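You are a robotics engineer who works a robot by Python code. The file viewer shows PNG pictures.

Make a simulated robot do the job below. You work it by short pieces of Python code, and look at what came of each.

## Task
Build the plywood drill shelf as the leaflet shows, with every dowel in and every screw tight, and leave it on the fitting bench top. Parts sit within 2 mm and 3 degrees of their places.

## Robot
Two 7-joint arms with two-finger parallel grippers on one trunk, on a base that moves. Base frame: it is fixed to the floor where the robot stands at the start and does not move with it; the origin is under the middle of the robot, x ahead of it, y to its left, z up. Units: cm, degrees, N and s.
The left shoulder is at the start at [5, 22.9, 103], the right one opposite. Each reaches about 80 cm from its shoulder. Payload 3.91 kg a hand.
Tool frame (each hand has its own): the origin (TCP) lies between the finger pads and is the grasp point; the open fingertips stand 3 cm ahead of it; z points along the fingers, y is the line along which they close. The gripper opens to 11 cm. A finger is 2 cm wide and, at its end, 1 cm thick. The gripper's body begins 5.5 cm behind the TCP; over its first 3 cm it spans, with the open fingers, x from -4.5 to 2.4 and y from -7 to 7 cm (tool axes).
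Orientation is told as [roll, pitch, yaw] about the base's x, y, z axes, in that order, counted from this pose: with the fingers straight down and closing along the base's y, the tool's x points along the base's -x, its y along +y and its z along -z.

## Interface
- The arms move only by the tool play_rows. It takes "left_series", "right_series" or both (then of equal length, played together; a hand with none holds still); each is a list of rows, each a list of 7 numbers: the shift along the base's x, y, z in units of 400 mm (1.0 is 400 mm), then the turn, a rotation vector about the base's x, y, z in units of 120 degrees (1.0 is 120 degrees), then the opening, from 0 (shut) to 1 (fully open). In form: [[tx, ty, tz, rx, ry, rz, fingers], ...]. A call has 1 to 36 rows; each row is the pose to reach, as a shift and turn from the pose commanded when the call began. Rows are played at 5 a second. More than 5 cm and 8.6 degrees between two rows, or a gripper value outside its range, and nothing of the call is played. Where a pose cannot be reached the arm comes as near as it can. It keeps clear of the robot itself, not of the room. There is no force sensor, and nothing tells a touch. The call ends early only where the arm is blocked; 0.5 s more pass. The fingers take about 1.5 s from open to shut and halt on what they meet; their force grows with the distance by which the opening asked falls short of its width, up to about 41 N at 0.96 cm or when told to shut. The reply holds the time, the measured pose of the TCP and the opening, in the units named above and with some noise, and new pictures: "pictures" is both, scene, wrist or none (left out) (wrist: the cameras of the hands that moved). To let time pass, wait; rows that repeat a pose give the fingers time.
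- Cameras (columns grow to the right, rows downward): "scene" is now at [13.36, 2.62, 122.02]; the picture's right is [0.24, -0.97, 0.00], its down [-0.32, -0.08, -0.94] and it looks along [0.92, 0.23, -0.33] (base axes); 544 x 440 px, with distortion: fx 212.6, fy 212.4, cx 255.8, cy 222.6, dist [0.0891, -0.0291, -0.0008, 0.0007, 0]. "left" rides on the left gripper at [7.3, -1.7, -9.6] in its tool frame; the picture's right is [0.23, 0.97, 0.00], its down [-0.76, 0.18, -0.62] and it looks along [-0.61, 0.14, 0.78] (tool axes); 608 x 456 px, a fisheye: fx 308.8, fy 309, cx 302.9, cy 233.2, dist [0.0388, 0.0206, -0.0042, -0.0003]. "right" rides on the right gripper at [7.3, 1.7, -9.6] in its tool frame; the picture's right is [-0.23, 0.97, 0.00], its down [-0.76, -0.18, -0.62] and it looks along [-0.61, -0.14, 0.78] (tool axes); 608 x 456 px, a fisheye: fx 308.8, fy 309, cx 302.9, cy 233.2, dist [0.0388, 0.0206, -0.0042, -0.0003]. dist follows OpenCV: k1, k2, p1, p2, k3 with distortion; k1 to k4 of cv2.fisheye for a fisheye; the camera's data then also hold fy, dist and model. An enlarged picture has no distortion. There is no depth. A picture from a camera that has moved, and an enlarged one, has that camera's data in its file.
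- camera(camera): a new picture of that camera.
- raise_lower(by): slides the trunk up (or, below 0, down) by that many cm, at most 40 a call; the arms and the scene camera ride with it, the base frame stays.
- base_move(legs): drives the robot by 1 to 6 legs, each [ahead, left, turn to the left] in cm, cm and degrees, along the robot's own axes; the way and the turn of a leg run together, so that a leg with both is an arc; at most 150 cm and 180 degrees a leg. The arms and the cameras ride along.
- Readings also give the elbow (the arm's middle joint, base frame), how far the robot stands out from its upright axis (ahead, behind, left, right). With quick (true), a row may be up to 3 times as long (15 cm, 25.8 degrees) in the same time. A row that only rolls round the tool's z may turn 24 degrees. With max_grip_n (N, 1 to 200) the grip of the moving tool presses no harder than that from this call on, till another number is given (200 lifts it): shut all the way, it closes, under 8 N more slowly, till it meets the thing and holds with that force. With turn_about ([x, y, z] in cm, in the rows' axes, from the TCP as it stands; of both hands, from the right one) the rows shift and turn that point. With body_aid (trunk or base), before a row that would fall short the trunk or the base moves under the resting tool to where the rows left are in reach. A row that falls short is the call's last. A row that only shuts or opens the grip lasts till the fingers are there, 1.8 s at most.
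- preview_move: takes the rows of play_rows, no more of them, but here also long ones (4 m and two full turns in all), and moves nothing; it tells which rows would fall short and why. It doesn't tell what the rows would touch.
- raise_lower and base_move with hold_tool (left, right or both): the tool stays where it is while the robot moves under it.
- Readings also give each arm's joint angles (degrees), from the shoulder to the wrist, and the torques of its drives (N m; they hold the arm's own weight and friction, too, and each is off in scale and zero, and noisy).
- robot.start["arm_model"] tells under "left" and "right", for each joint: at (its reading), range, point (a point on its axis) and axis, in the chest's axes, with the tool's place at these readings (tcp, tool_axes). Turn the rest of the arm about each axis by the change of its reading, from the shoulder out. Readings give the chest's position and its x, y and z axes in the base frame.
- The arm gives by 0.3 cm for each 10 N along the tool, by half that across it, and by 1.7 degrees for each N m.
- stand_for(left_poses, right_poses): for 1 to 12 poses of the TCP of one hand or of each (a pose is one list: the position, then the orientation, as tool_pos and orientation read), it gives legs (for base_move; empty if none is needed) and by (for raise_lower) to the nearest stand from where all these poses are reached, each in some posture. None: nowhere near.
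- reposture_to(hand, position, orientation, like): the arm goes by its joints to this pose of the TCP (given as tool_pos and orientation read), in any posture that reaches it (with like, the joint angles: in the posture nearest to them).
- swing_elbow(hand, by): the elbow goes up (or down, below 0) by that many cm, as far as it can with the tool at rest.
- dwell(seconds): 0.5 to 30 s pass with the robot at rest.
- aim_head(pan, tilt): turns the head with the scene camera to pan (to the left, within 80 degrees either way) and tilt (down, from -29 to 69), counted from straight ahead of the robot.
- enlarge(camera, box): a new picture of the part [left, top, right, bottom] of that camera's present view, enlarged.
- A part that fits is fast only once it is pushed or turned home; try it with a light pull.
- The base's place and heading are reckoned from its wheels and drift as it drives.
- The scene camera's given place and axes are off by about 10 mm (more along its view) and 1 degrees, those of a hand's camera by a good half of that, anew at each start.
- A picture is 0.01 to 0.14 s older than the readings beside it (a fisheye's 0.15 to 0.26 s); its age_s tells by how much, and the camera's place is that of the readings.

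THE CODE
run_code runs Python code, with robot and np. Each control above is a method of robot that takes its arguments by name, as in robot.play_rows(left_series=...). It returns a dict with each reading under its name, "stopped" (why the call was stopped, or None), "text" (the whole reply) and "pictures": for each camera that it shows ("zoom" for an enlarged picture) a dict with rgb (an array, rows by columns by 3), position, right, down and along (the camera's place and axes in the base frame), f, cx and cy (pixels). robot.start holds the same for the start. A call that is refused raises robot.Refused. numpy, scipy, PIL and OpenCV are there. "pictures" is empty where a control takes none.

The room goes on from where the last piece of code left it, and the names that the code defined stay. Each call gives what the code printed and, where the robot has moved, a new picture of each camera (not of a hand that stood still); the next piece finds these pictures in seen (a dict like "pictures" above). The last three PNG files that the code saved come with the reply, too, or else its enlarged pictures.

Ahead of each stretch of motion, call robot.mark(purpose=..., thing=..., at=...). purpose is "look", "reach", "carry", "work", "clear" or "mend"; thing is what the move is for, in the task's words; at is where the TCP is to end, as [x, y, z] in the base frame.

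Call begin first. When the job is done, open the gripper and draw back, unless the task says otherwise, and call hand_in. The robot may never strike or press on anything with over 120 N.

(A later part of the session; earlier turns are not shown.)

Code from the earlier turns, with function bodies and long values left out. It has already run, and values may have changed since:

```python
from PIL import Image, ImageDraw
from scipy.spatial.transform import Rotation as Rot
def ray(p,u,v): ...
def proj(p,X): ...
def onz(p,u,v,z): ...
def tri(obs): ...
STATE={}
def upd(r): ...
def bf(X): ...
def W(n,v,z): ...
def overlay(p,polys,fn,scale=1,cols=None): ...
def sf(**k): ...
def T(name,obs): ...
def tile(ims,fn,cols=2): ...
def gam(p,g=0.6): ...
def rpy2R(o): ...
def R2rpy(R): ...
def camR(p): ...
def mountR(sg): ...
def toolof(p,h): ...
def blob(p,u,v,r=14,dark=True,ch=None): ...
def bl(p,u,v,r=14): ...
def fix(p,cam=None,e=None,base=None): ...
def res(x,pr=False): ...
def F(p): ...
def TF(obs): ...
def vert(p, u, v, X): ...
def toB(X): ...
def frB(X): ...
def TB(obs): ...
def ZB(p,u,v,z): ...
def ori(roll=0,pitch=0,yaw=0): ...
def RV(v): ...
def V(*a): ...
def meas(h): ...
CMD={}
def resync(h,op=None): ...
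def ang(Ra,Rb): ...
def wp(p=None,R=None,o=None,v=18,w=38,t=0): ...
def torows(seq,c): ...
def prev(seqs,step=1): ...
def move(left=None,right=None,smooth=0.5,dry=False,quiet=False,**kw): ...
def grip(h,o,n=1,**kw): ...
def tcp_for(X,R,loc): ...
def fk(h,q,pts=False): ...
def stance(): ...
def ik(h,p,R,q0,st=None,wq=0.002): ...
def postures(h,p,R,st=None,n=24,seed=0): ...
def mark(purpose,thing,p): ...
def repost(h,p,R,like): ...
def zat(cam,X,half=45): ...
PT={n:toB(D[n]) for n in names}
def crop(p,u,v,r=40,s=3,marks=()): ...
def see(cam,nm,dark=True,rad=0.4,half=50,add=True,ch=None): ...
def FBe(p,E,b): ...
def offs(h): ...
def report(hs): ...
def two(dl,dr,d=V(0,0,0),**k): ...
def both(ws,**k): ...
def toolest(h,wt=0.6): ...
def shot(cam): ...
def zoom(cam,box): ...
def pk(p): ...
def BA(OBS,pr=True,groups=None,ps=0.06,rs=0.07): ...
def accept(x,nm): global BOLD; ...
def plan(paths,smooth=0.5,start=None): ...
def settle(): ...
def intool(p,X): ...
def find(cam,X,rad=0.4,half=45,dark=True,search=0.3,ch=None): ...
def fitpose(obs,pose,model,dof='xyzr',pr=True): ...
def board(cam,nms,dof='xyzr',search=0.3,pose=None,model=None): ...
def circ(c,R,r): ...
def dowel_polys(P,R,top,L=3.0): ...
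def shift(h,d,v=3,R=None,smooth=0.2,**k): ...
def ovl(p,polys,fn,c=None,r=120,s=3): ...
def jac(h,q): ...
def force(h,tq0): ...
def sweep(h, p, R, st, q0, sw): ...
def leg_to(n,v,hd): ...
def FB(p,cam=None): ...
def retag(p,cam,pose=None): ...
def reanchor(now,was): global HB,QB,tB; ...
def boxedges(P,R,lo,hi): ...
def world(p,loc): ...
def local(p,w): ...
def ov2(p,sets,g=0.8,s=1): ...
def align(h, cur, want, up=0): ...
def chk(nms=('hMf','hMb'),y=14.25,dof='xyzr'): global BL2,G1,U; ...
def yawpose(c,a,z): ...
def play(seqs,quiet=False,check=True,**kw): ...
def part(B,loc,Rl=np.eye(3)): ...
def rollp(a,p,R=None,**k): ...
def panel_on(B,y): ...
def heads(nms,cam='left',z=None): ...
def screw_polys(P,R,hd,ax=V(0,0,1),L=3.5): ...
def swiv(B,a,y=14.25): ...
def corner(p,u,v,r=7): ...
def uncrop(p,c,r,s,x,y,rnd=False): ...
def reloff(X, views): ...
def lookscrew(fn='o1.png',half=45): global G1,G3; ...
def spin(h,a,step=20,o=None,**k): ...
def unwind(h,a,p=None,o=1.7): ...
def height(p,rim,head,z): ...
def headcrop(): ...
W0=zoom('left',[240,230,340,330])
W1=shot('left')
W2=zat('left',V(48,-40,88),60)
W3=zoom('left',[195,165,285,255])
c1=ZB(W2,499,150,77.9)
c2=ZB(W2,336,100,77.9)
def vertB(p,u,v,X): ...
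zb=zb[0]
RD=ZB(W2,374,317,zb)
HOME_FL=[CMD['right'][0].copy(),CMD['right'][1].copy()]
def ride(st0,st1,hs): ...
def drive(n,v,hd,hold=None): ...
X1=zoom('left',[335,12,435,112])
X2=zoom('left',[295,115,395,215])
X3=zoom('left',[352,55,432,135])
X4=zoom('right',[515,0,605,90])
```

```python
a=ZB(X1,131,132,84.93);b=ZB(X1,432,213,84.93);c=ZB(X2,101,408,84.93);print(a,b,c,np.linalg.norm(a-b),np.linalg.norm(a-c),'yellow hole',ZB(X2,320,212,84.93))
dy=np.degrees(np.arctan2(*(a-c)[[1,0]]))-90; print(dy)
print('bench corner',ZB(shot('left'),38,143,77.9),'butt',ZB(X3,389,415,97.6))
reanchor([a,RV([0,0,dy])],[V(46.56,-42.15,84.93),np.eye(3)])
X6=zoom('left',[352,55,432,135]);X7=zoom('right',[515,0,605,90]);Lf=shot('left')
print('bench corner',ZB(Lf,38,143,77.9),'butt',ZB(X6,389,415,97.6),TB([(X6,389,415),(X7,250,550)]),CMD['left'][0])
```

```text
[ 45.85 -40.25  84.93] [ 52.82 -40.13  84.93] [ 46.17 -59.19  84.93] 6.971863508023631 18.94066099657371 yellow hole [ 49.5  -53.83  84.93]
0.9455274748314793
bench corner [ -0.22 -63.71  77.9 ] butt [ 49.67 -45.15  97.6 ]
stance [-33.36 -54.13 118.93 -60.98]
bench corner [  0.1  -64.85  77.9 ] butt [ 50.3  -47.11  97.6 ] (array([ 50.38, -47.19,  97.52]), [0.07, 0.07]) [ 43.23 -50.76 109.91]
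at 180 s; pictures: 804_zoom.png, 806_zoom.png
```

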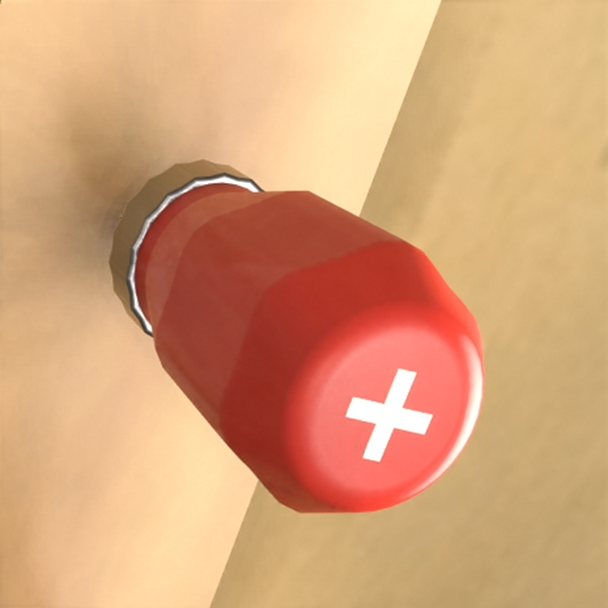

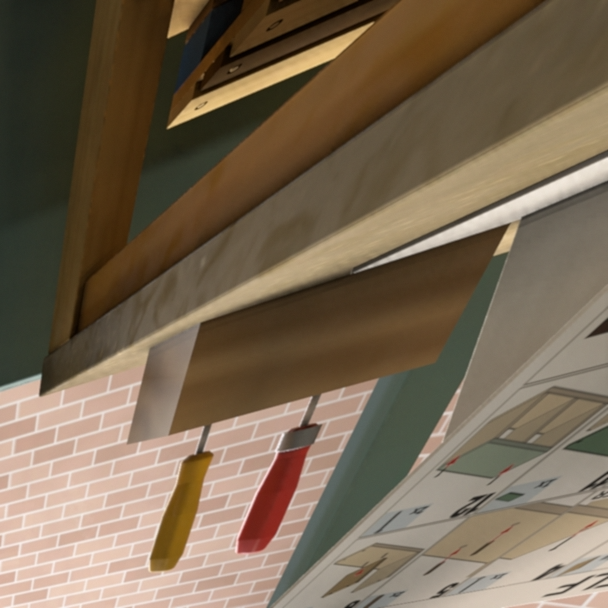

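```python
st=stance()
drive(-30.3,st[1],st[3])
Rg=ori(0,0,-90)
move(left=[wp(V(49.5,-47.6,106),Rg,o=4.6,v=12),wp(V(50.35,-47.15,102),v=8)]); settle()
X1=zat('left',V(50.35,-47.15,96),50);X2=zat('left',V(50,-43,85),60)
tile([X1,X2],'o1.png')
```

```text
stopped: None t 181.6 [-30.37 -53.96 118.87 -60.99]
left cmd [ 46.28 -50.82 109.94] [  0.2  -0.1 -91.7] | off [-0.03  0.04 -0.08] [ 0.03 -0.04  0.08] [0. 0. 0.] [-0.08  0.14  0.11] | w 5.48 
   q [94.3, 84.6, -73.1, 58.9, 79.0, -108.0, -57.9] tq [6.66, -1.78, 3.95, 1.42, -0.05, -0.03, 0.07] elbow [ 21. -36. 120.]
right cmd [  1.32 -95.88  90.29] [ -8.9 -89.8   2.3] | off [-0.    0.07  0.  ] [ 0.   -0.07 -0.  ] [0. 0. 0.] [-0.09 -0.01 -0.17] | w 1.46 
   q [55.2, 22.7, -95.3, 82.9, -87.6, -24.6, 148.5] tq [18.16, 0.26, 9.28, 4.83, -0.98, -2.02, -0.42] elbow [-45. -95. 102.]
left cmd [ 50.35 -47.15 102.  ] [  0.   0. -90.] | off [ 0.   -0.   -0.15] [-0.14  0.03 -0.06] [-0.09  0.03 -0.1 ] [ 0.    0.1  -0.22] | w 4.57 
   q [83.9, 82.0, -76.3, 43.0, 83.9, -94.6, -68.5] tq [6.91, 1.04, 3.49, 0.88, 0.04, 0.04, 0.07] elbow [ 22. -38. 119.]
at 185 s; pictures: scene, right, left, o1.png
```

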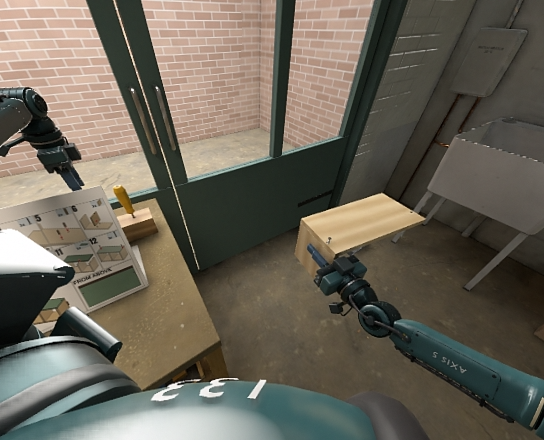

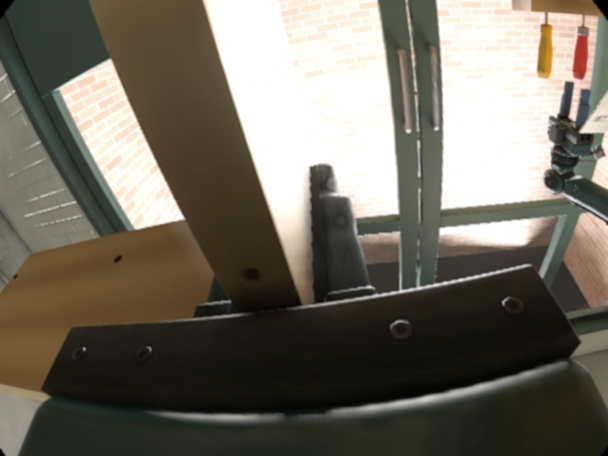

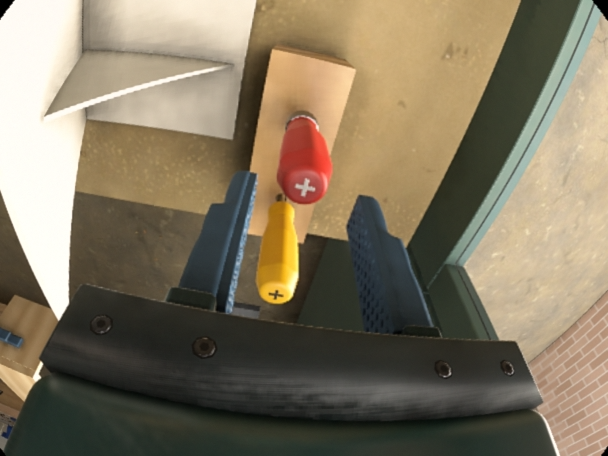

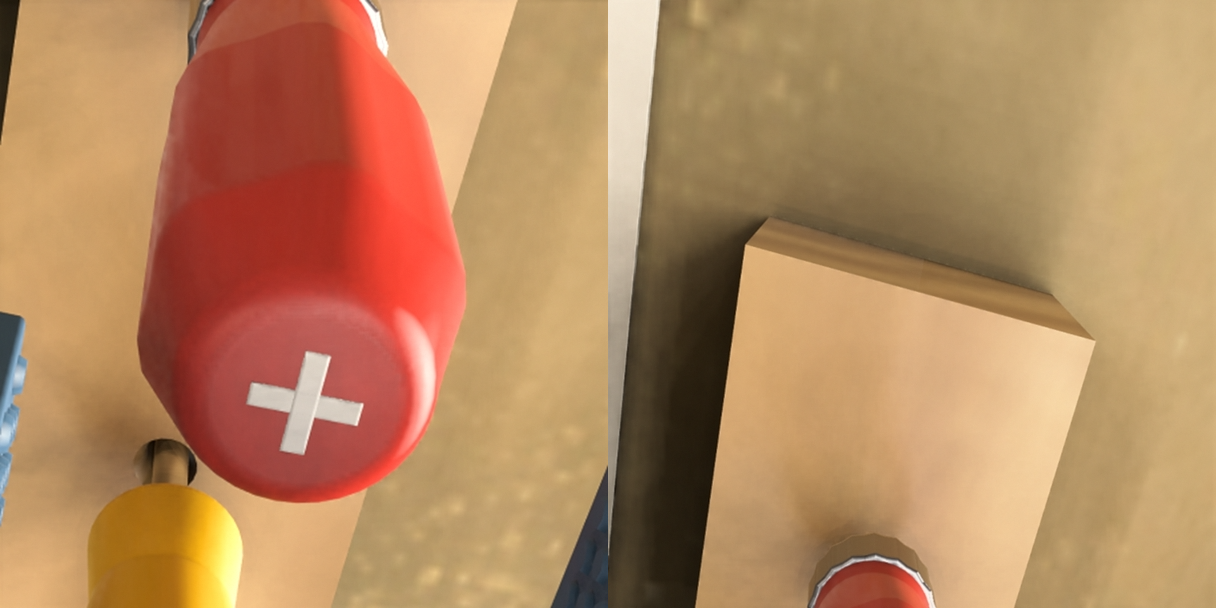

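```python
X3=zoom('left',[235,235,325,325])
a=ZB(X2,136,244,84.93);b=ZB(X2,487,341,84.93);print(a,b,np.linalg.norm(a-b))
print(TB([(X1,305,403),(X6,389,415)]),ZB(X1,305,403,97.55))
bt=ZB(X1,305,403,97.55); print('in tool',intool(X1,bt))
print('cross arms',ZB(X1,318,353,97.55)-ZB(X1,293,453,97.55),ZB(X1,362,414,97.55)-ZB(X1,249,393,97.55))
hexa=lambda c,R,r,a0=0: c+r*np.array([R@V(np.cos(t),np.sin(t),0) for t in np.radians(a0+np.arange(7)*60)])
ax=V(50.06,-47.15,84.93)+(a-V(46.56,-42.15,84.93))
ln=lambda z: ax+(bt-ax)*(z-84.93)/(97.55-84.93)
sets=[([hexa(ln(z),np.eye(3),1.55,90) for z in(95.9,92.2)],'cyan'),([circ(ln(88.4),np.eye(3),1.1)],'lime')]
tile([ov2(X1,sets),X3,ov2(X6,sets)],'o1.png',3); print(ax,bt)
```

```text
[ 46.59 -42.22  84.93] [ 53.59 -42.23  84.93] 7.0059153033533415
(array([ 50.32, -47.13,  97.62]), [0.04, 0.04]) [ 50.36 -47.2   97.55]
in tool [-0.05  0.06  4.4 ]
cross arms [-0.02  1.02  0.  ] [1.01 0.02 0.  ]
[ 50.09 -47.22  84.93] [ 50.36 -47.2   97.55]
at 185 s; pictures: o1.png
```

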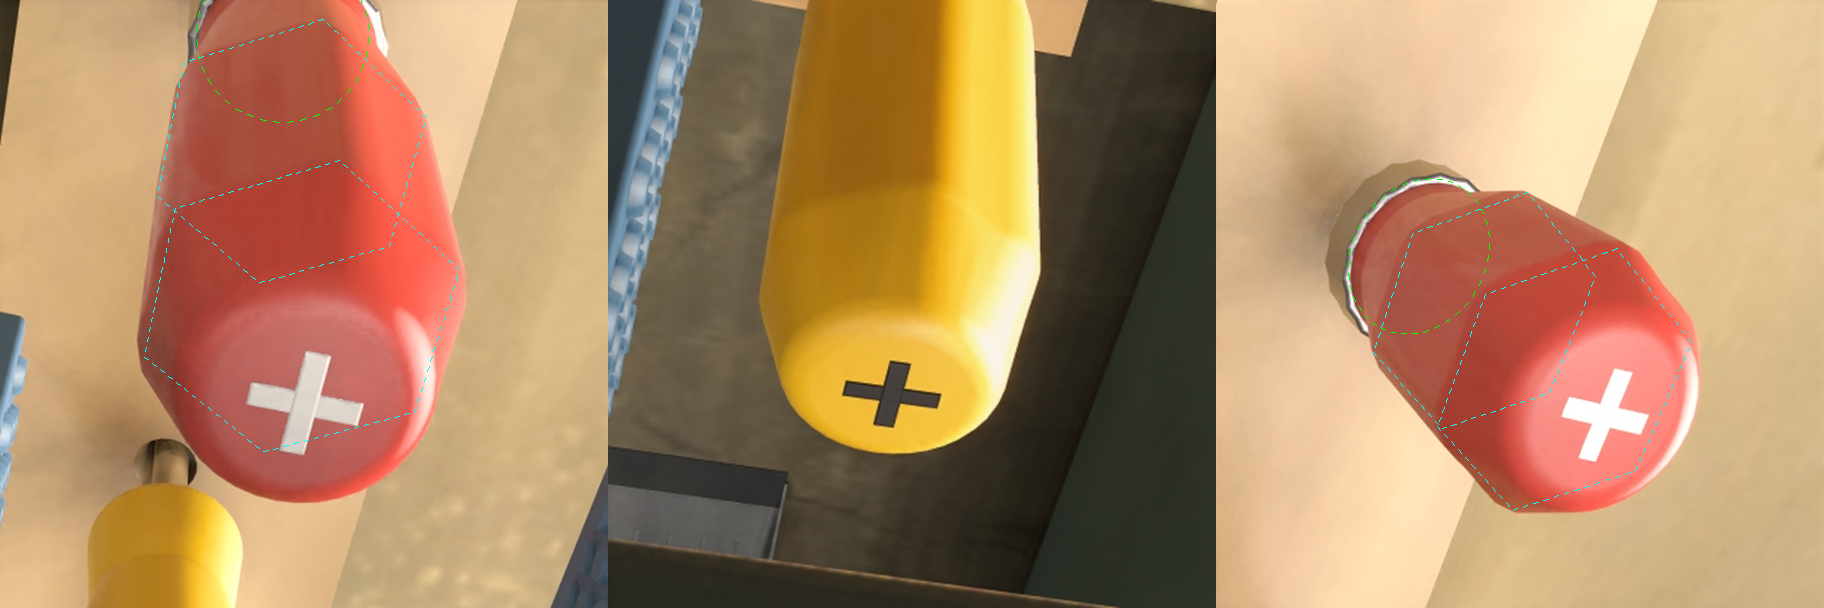

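```python
P,R=X1['tool']; c=CMD['left'][0]
g=c+V(50.25,-47.2,92.3)-P; print(g)
DRV_HOME=dict(corner=a.copy(),tcp=V(50.25,-47.2,92.3))
mark('reach','screwdriver',g)
move(left=[wp(V(g[0],g[1],99),v=8),wp(g,v=7)],smooth=0.3,quiet=True)
grip('left',0,max_grip_n=200)
X1=shot('left')
mark('carry','screwdriver',g+V(0,0,9))
move(left=[wp(g+V(-0.15,0,3),v=5),wp(g+V(-0.15,0,9.5),v=8)],smooth=0.3); settle()
P,R=toolest('left')
X2=zat('left',P+R@V(0,0,11),45);X3=zat('right',P+R@V(0,0,12),45)
tile([X2,X3],'o1.png')
```

```text
[ 50.3  -47.2   92.35]
left cmd [ 50.3  -47.2   92.35] [  0.   0. -90.] | off [ 0.04 -0.04  0.05] [ 0.06 -0.02  0.1 ] [-0.07  0.08 -0.12] [ 0.    0.1  -0.22] | w 2.68 
   q [68.0, 79.8, -79.5, 40.1, 96.3, -79.9, -69.7] tq [7.03, 6.41, 3.24, -0.1, -0.11, -0.01, 0.03] elbow [ 22. -39. 116.]
left cmd [ 50.15 -47.2  101.85] [  0.   0. -90.] | off [-0.09  0.08  0.16] [ 0.07 -0.05  0.19] [-0.07  0.12 -0.16] [ 0.1   0.1  -0.22] | w 2.69 
   q [80.6, 82.5, -72.1, 44.2, 83.0, -95.2, -67.8] tq [7.33, 1.67, 3.42, 1.02, 0.0, 0.02, 0.02] elbow [ 22. -38. 119.]
at 191 s; pictures: scene, right, left, o1.png
```

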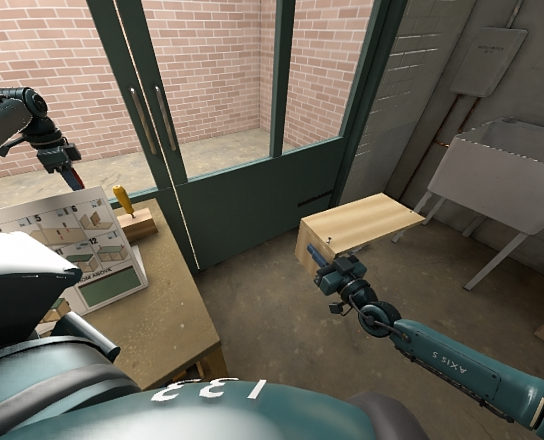

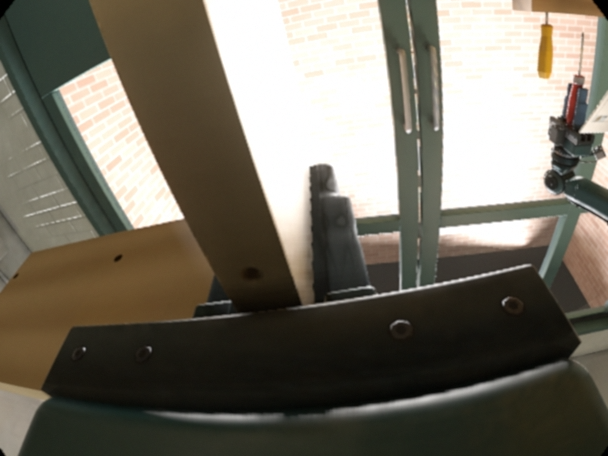

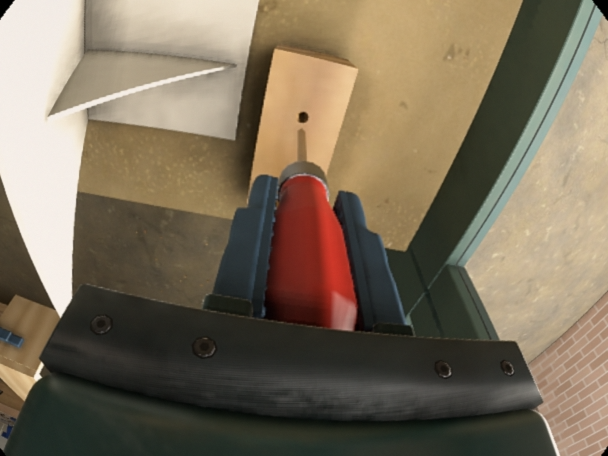

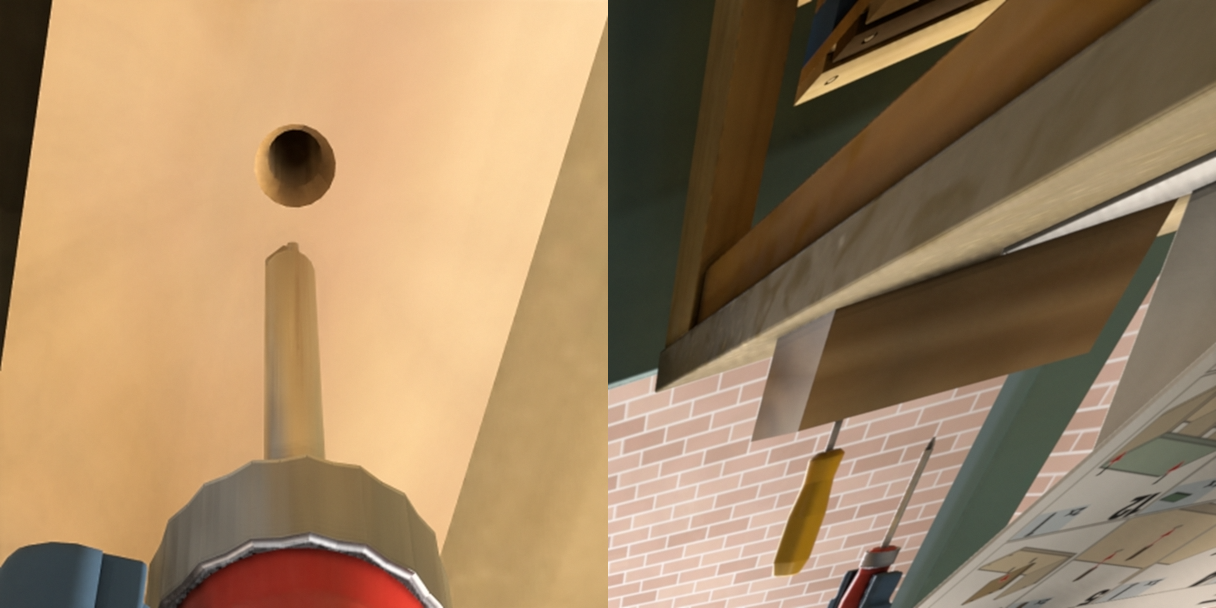

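```python
tip=TB([(X2,293,245),(X3,326,437)]); print(tip,intool(X2,tip[0]))
DRV_HOME['hole']=ZB(X2,295,165,84.93); print(DRV_HOME, ZB(shot('left'),272,48,84.93))
mark('carry','screwdriver',V(4.9,-7.9,108.5))
move(left=[wp(V(47.5,-47.2,108.5))],quiet=True)
drive(-31.3,30,-55)
```

```text
(array([ 50.05, -47.31,  88.48]), [0.01, 0.01]) [-0.09 -0.07 13.47]
{'corner': array([ 46.59, -42.22,  84.93]), 'tcp': array([ 50.25, -47.2 ,  92.3 ]), 'hole': array([ 50.1 , -47.45,  84.93])} [ 46.39 -42.18  84.93]
stopped: None t 197.0 [-32.15  28.85 119.   -53.44]
left cmd [ 44.14  45.97 108.56] [ -0.2  -0.  -82.5] | off [-0.03 -0.03 -0.09] [0.03 0.03 0.09] [0. 0. 0.] [ 0.04 -0.16 -0.08] | w 2.69 
   q [86.7, 86.5, -66.6, 54.8, 78.0, -106.3, -62.5] tq [6.39, 0.49, 4.16, 1.6, -0.01, 0.03, -0.03] elbow [ 16.  54. 120.]
right cmd [ 4.79 -8.43 90.21] [-26.  -89.8  26.9] | off [0.01 0.07 0.01] [-0.01 -0.07 -0.01] [0. 0. 0.] [-0.03 -0.01 -0.03] | w 1.46 
   q [55.2, 22.7, -95.3, 82.9, -87.6, -24.6, 148.5] tq [18.04, 0.5, 9.31, 4.96, -0.98, -2.02, -0.42] elbow [-41. -14. 102.]
at 197 s; pictures: scene, right, left
```

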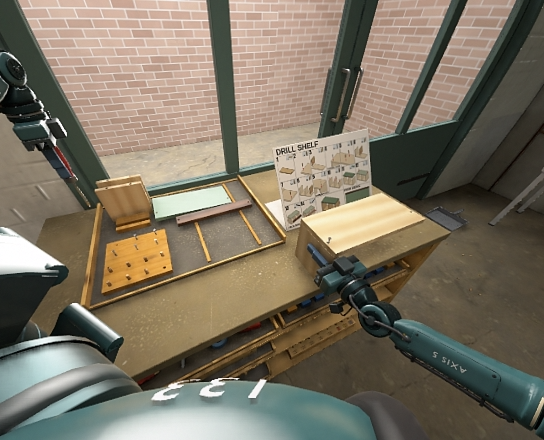

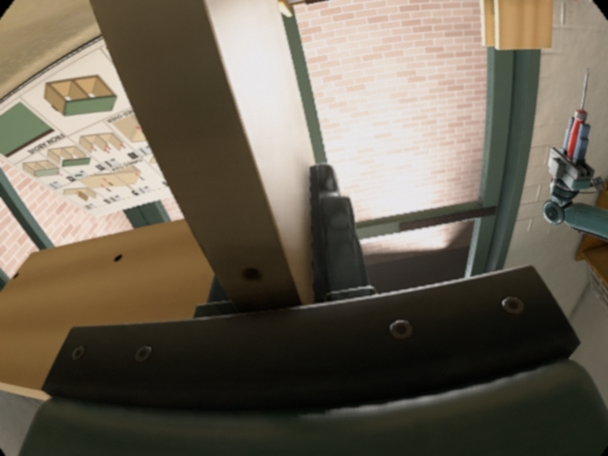

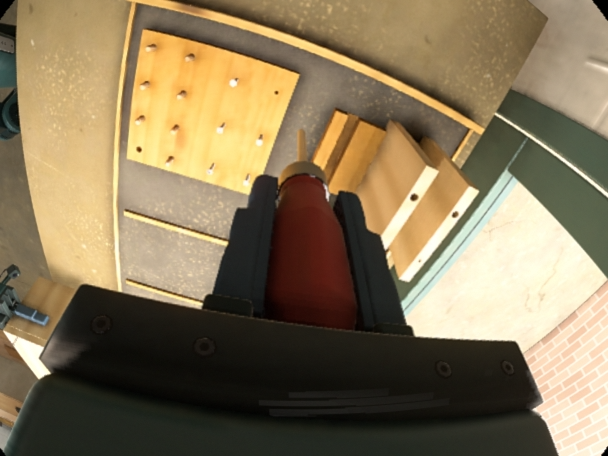

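```python
PT['u2h']=V(55.9,43.25,92.85);PT['u3h']=V(61.4,43.2,92.85);PT['e0']=V(24.3,32.05,80.15)
def anchor(cam,coarse,fine):
    p=shot(cam); ref=np.mean([PT[n] for n,_,_ in coarse],0); M={n:PT[n]-ref for n in PT}
    f=fitpose([(p,n,u,v) for n,u,v in coarse],[ref,np.eye(3)],M,'xyr')
    obs=[];ims=[]
    for n in fine:
        scr=n[0]=='s' and n[1].isdigit()
        p,a,b,im=find(cam,f[0]+f[1]@M[n],0.39 if scr else 0.42,dark=not scr,ch=2 if scr else None,search=0.3); obs.append((p,n,a,b)); ims.append(im)
    f=fitpose(obs,f,M,'xyzr'); print('ref',ref); tile(ims,'o2.png',len(ims)); return f,[ref,np.eye(3)]
f,was=anchor('left',[('s2',234,82),('s0',211,169),('u2h',414,197),('e0',139,149)],['s0','s1','s2','s4','e0','u2h'])
reanchor(f,was); print(CMD['right'][0],Rot.from_matrix(CMD['right'][1]@HOME_FL[1].T).as_rotvec(degrees=True))
```

```text
fit [38.7  37.97 84.58] [0.   0.   0.04] res mm [-1.06 -0.19 -1.23  2.08  0.65 -0.17  1.85 -1.84]
fit [38.71 37.86 84.74] [0.   0.   0.17] res mm [-0.08 -0.07 -1.09  0.3  -0.79 -0.33 -0.19  0.    1.6  -0.63  0.55  0.73]
ref [37.67 38.33 84.58]
stance [-33.11  29.67 118.95 -53.6 ]
[ 3.61 -7.85 90.21] [-0.09  0.17  0.64]
at 197 s; pictures: o2.png
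```

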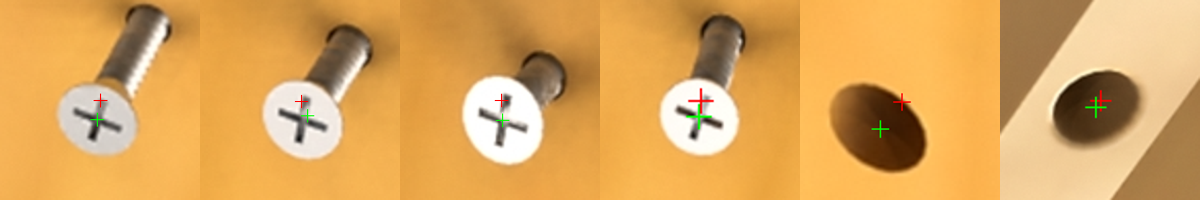

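```python
drive(-30.2,29.7,-55.5)
TIP=V(-0.09,-0.07,13.47)
Rs=ori(0,0,-60)
hov=V(4.9,-7.9,95.0+1.2)-Rs@TIP
mark('carry','screwdriver',hov-V(0,0,1.4))
move(left=[wp(V(25,22,112),ori(0,0,-72)),wp(hov+V(1,2,2),Rs),wp(hov,v=6)],right=[wp(HOME_FL[0]+V(0,0,1.2),HOME_FL[1]),wp(HOME_FL[0]),wp()]); settle()
hole=V(4.89,-7.88,93.45)
G1=zat('left',hole+V(0,0,2),45);G3=zat('scene',hole+V(0,0,2),45)
def pair(cl,r1=110,s1=4,r2=55,s2=8,fn='o1.png',polys=()):
    global CL,CS,CR
    CL=proj(FB(G1),cl)[0];CS=proj(FB(G3),cl)[0];CR=(r1,s1,r2,s2)
    tile([crop(G1,*CL,r1,s1),crop(G3,*CS,r2,s2)],fn)
def pl(x,y): return np.array(uncrop(G1,CL,CR[0],CR[1],x,y,True))
def ps(x,y): return np.array(uncrop(G3,CS,CR[2],CR[3],x-2*CR[0]*CR[1],y,True))
pair(hole+V(0,0,1.8))
```

```text
stopped: None t 198.6 [-30.29  29.55 118.89 -55.49]
left cmd [ 46.46  43.82 108.47] [ -0.1  -0.1 -84.6] | off [ 0.01 -0.02  0.  ] [-0.01  0.02 -0.  ] [0. 0. 0.] [-0.01 -0.11 -0.11] | w 2.69 
   q [86.7, 86.5, -66.6, 54.8, 78.0, -106.3, -62.5] tq [6.18, 0.13, 3.77, 1.49, 0.02, 0.01, 0.03] elbow [ 19.  53. 119.]
right cmd [ 5.18 -8.97 90.26] [-40.8 -89.7  39.7] | off [0.01 0.09 0.01] [-0.01 -0.09 -0.01] [0. 0. 0.] [ 0.08 -0.06 -0.12] | w 1.46 
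   q [55.2, 22.7, -95.3, 82.9, -87.6, -24.6, 148.5] tq [18.39, 0.11, 9.3, 4.82, -0.97, -2.02, -0.43] elbow [-41. -13. 102.]
left cmd [  4.92  -7.79 109.67] [  0.   0. -60.] | off [-0.07  0.21  0.01] [-0.11  0.15  0.07] [-0.07 -0.1  -0.16] [-0.09 -0.05 -0.19] | w 2.69 
   q [97.8, 21.6, -84.2, 80.7, 95.8, -99.7, 55.3] tq [16.76, -0.05, 4.84, 0.15, -0.02, 0.07, 0.05] elbow [ 16.  20. 123.]
right cmd [ 6.65 -8.   87.8 ] [  0.1 -90.    0. ] | off [0.02 0.02 0.22] [ 0.11 -0.08  0.2 ] [-0.15 -0.11 -0.17] [-0.13 -0.15 -0.28] | w 1.46 
   q [54.6, 17.8, -98.1, 75.6, -94.4, -27.4, 156.3] tq [13.05, 1.97, 5.81, 2.53, -0.32, -0.37, -0.44] elbow [-39. -12. 102.]
at 205 s; pictures: scene, right, left, o1.png
```

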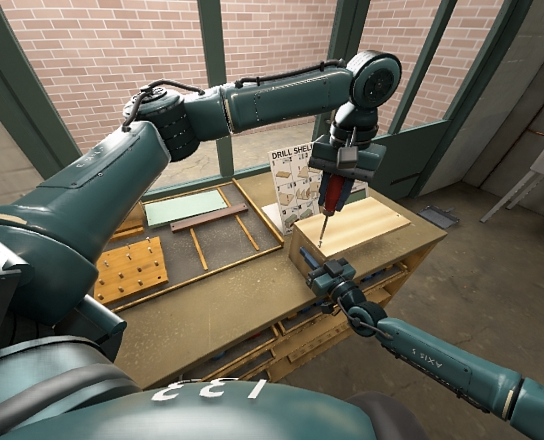

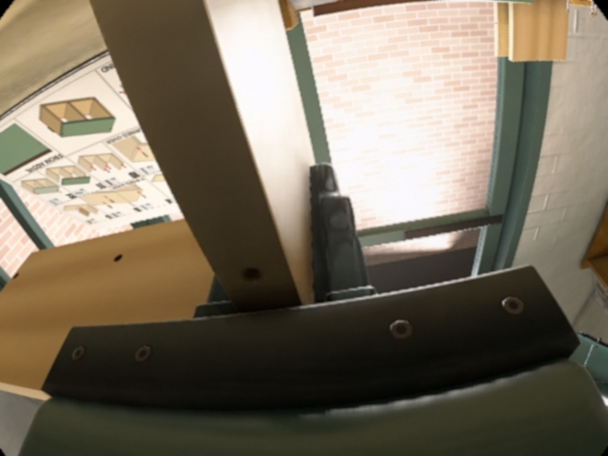

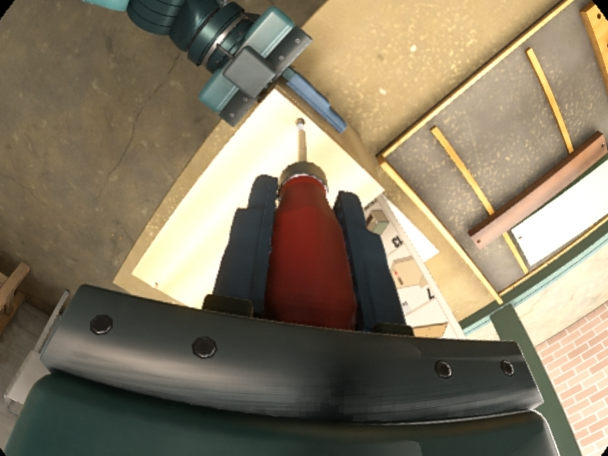

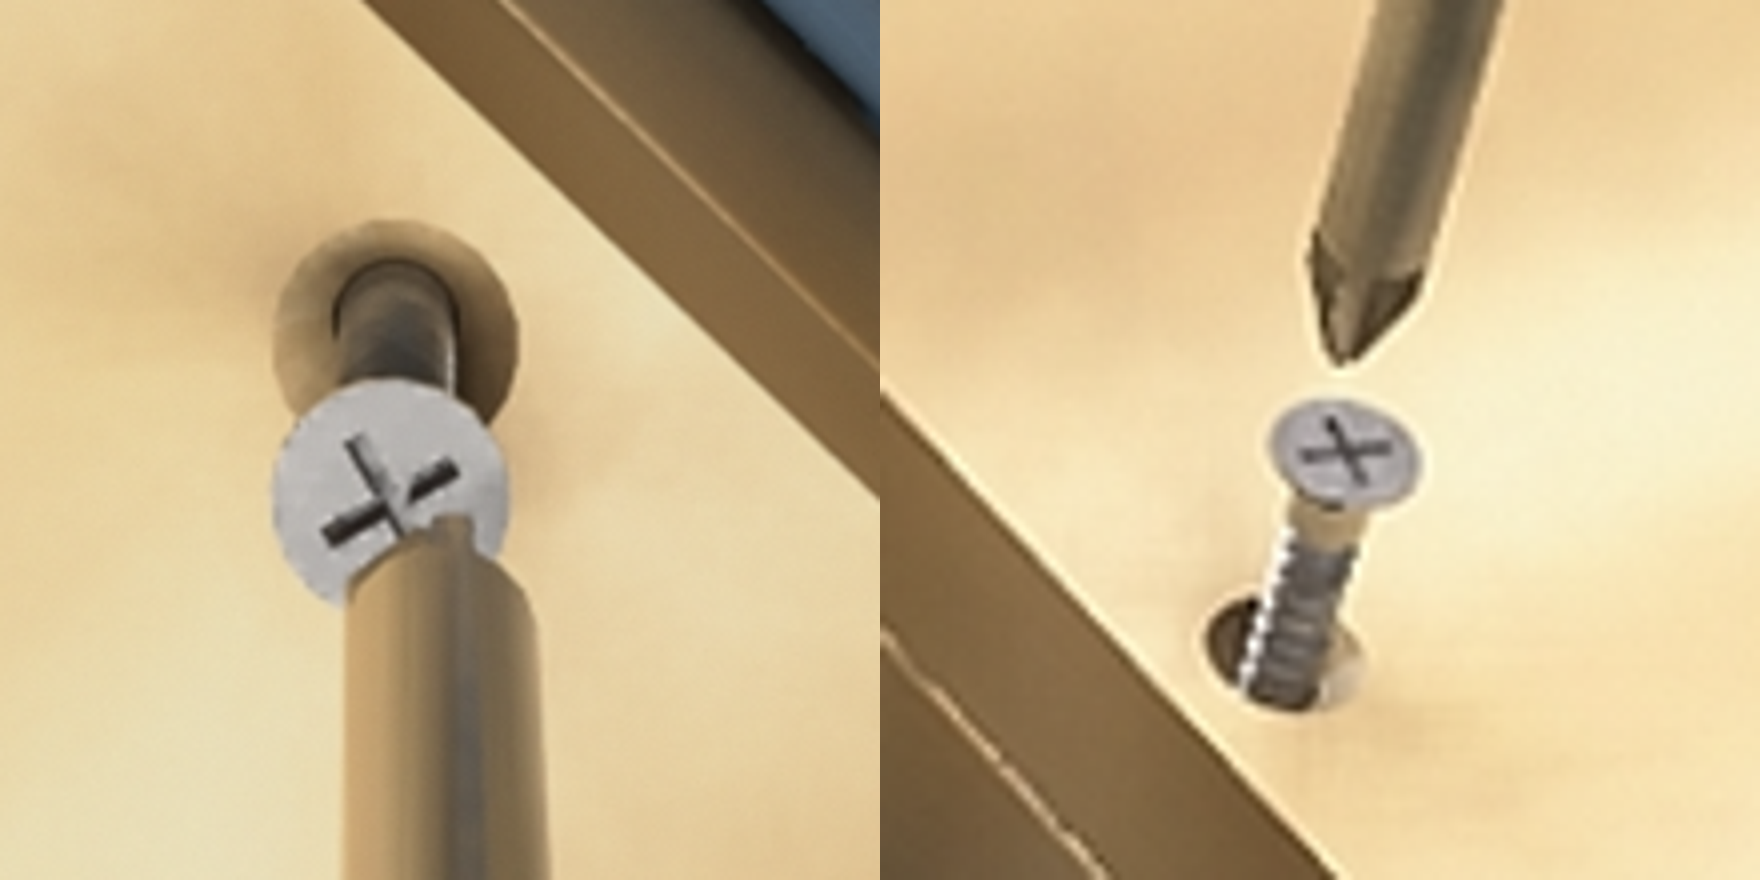

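```python
hd=TB([(G1,*pl(391,500)),(G3,*ps(1346,453))]);print('head',hd,'rim',TB([(G1,*pl(396,338)),(G3,*ps(1285,655))]))
hd=hd[0]
d,e=reloff(hd,[(G1,pl(391,500),pl(441,538)),(G3,ps(1346,453),ps(1342,362))]);print(d,e,intool(G1,hd+d))
a=ZB(G1,*pl(457,467),hd[2])-ZB(G1,*pl(325,538),hd[2]);print(a,np.degrees(np.arctan2(a[1],a[0]))%90)
a=ZB(G3,*ps(1391,446),hd[2])-ZB(G3,*ps(1300,458),hd[2]);print(a,np.degrees(np.arctan2(a[1],a[0]))%90)
```

```text
head (array([ 4.99, -8.19, 94.94]), [0.01, 0.01]) rim (array([ 4.99, -8.18, 93.37]), [0.01, 0.01])
[0.01 0.22 0.78] [-0.04 -0.   -0.04 -0.01] [-0.3  -0.04 13.97]
[0.16 0.46 0.  ] 71.15257088104565
[-0.14 -0.48  0.  ] 73.5324260262374
at 205 s; pictures: none, as the robot has not moved
```

```python
TIP=intool(G1,hd+d)
def tipcmd(): c=CMD['left']; return c[0]+c[1]@TIP
T0=tipcmd()-d     # commanded tip place that meets the head's centre
Rs=ori(0,0,-18)
move(left=[wp(T0+V(0,0,0.2)-Rs@TIP,Rs,v=3,w=35)],smooth=0.3); settle()
G1=zat('left',hd,45);G3=zat('scene',hd,45); pair(hd)
```

```text
left cmd [  4.74  -8.15 109.09] [  0.   0. -18.] | off [-0.14  0.08  0.14] [-0.06  0.11  0.15] [ 0.06 -0.26  0.01] [ 0.25 -0.19  0.01] | w 2.69 
   q [98.7, 20.7, -85.8, 79.6, 96.6, -98.8, 97.2] tq [18.31, -1.03, 5.13, -0.11, 0.1, -0.12, 0.12] elbow [ 16.  19. 124.]
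at 207 s; pictures: scene, right, left, o1.png
```

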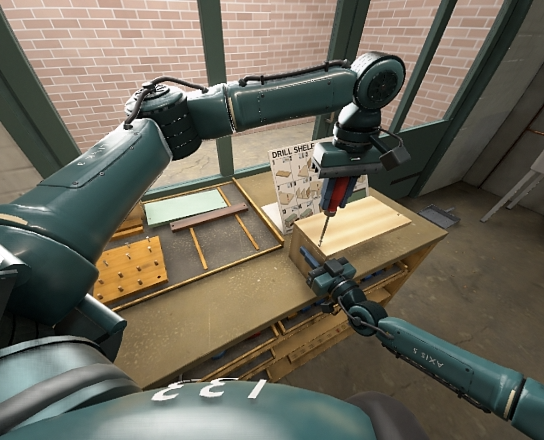

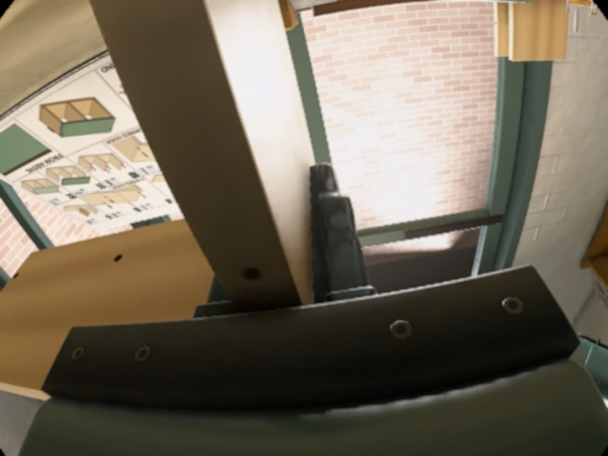

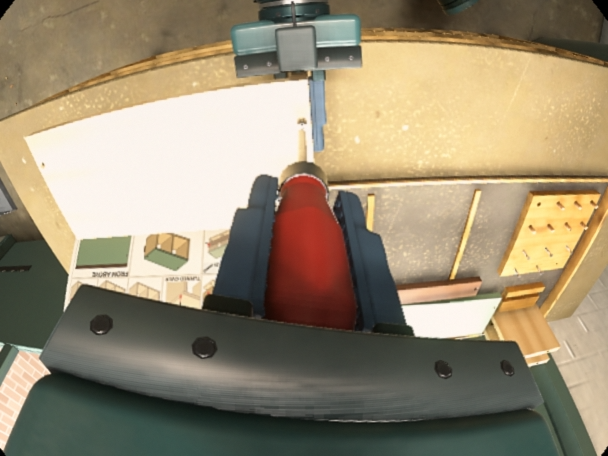

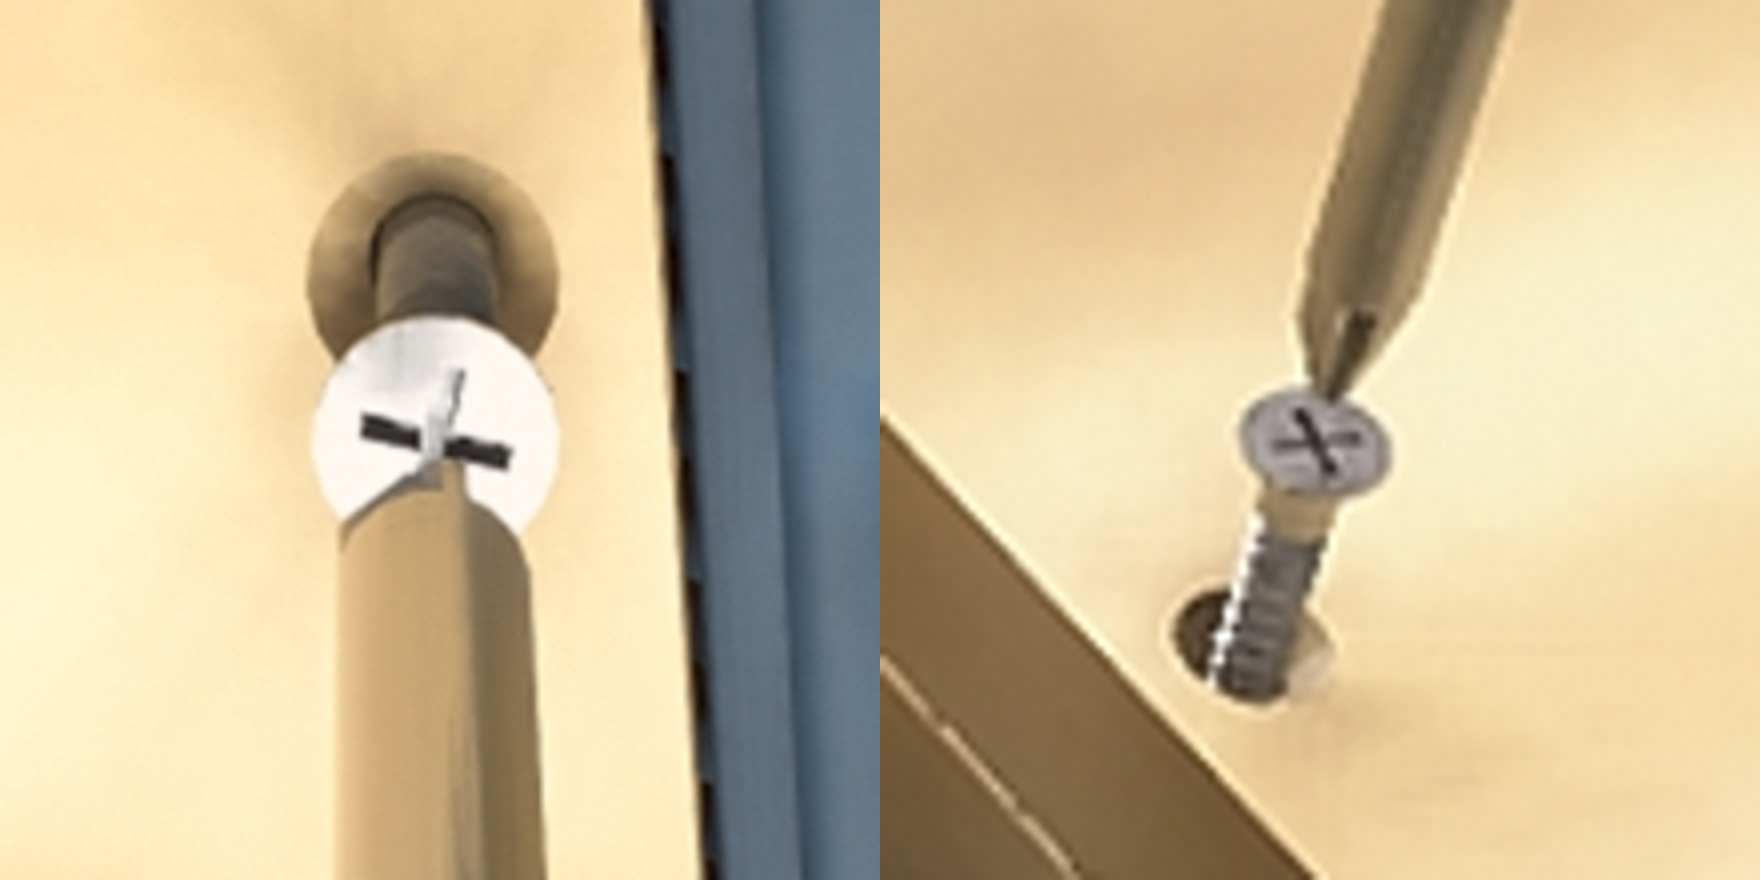

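```python
d,e=reloff(hd,[(G1,pl(435,440),pl(434,478)),(G3,ps(1315,442),ps(1330,400))]);print(d,e,intool(G1,hd+d))
T0=tipcmd()-d
tq0=np.array(STATE['left_joint torques'])
mark('work','screw',T0+V(0,0,12.4))
move(left=[wp(T0+V(0,0,0.1)-Rs@TIP,v=2),wp(T0+V(0,0,-0.9)-Rs@TIP,v=2)],smooth=0.2);print(force('left',tq0)); settle()
G1=zat('left',hd,45);G3=zat('scene',hd,45); pair(hd,fn='o2.png')
def twist(a,dz=0,step=22,**k):
    c=CMD['left']; T=tipcmd(); n=int(np.ceil(abs(a)/step)); seq=[]
    for i in range(n):
        s=(i+1)/n; R=RV([0,0,-a*s])@c[1]; seq.append([T+V(0,0,dz*s)-R@TIP,R,c[2]])
    return play({'left':seq},check=False,**k)
twist(255,-0.15);print(force('left',tq0)); settle()
G1=zat('left',hd,45);G3=zat('scene',hd,45); pair(hd)
```

```text
[-0.   -0.01  0.32] [-0.04 -0.07 -0.06 -0.05] [-0.27 -0.05 13.93]
left cmd [  4.74  -8.15 107.87] [  0.   0. -18.] | off [-0.09 -0.01  0.87] [-0.1   0.12  0.72] [ 0.13 -0.25 -0.14] [ 0.   -0.32 -0.09] | w 2.69 
   q [98.0, 20.8, -85.9, 79.9, 96.0, -98.3, 97.2] tq [10.87, -0.55, 2.8, 0.06, -0.07, 0.39, -0.02] elbow [ 16.  20. 123.]
(array([  0.1 ,  -1.6 , -12.39]), array([-0.07,  0.13,  0.02]))
left cmd [  4.96  -8.58 107.72] [ 0.  0. 87.] | off [-0.19  0.11  0.7 ] [-0.32  0.02  0.71] [ 0.29 -0.37  0.54] [ 0.28 -0.41  0.5 ] | w 2.69 
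   q [93.9, 19.8, -80.9, 78.7, 91.4, -101.3, -157.7] tq [11.99, -0.28, 2.94, 0.25, -0.06, 0.75, -0.12] elbow [ 15.  19. 122.]
(array([ -0.42,  -0.32, -12.05]), array([-0.62,  0.14, -0.08]))
at 212 s; pictures: scene, left, o2.png, o1.png
```

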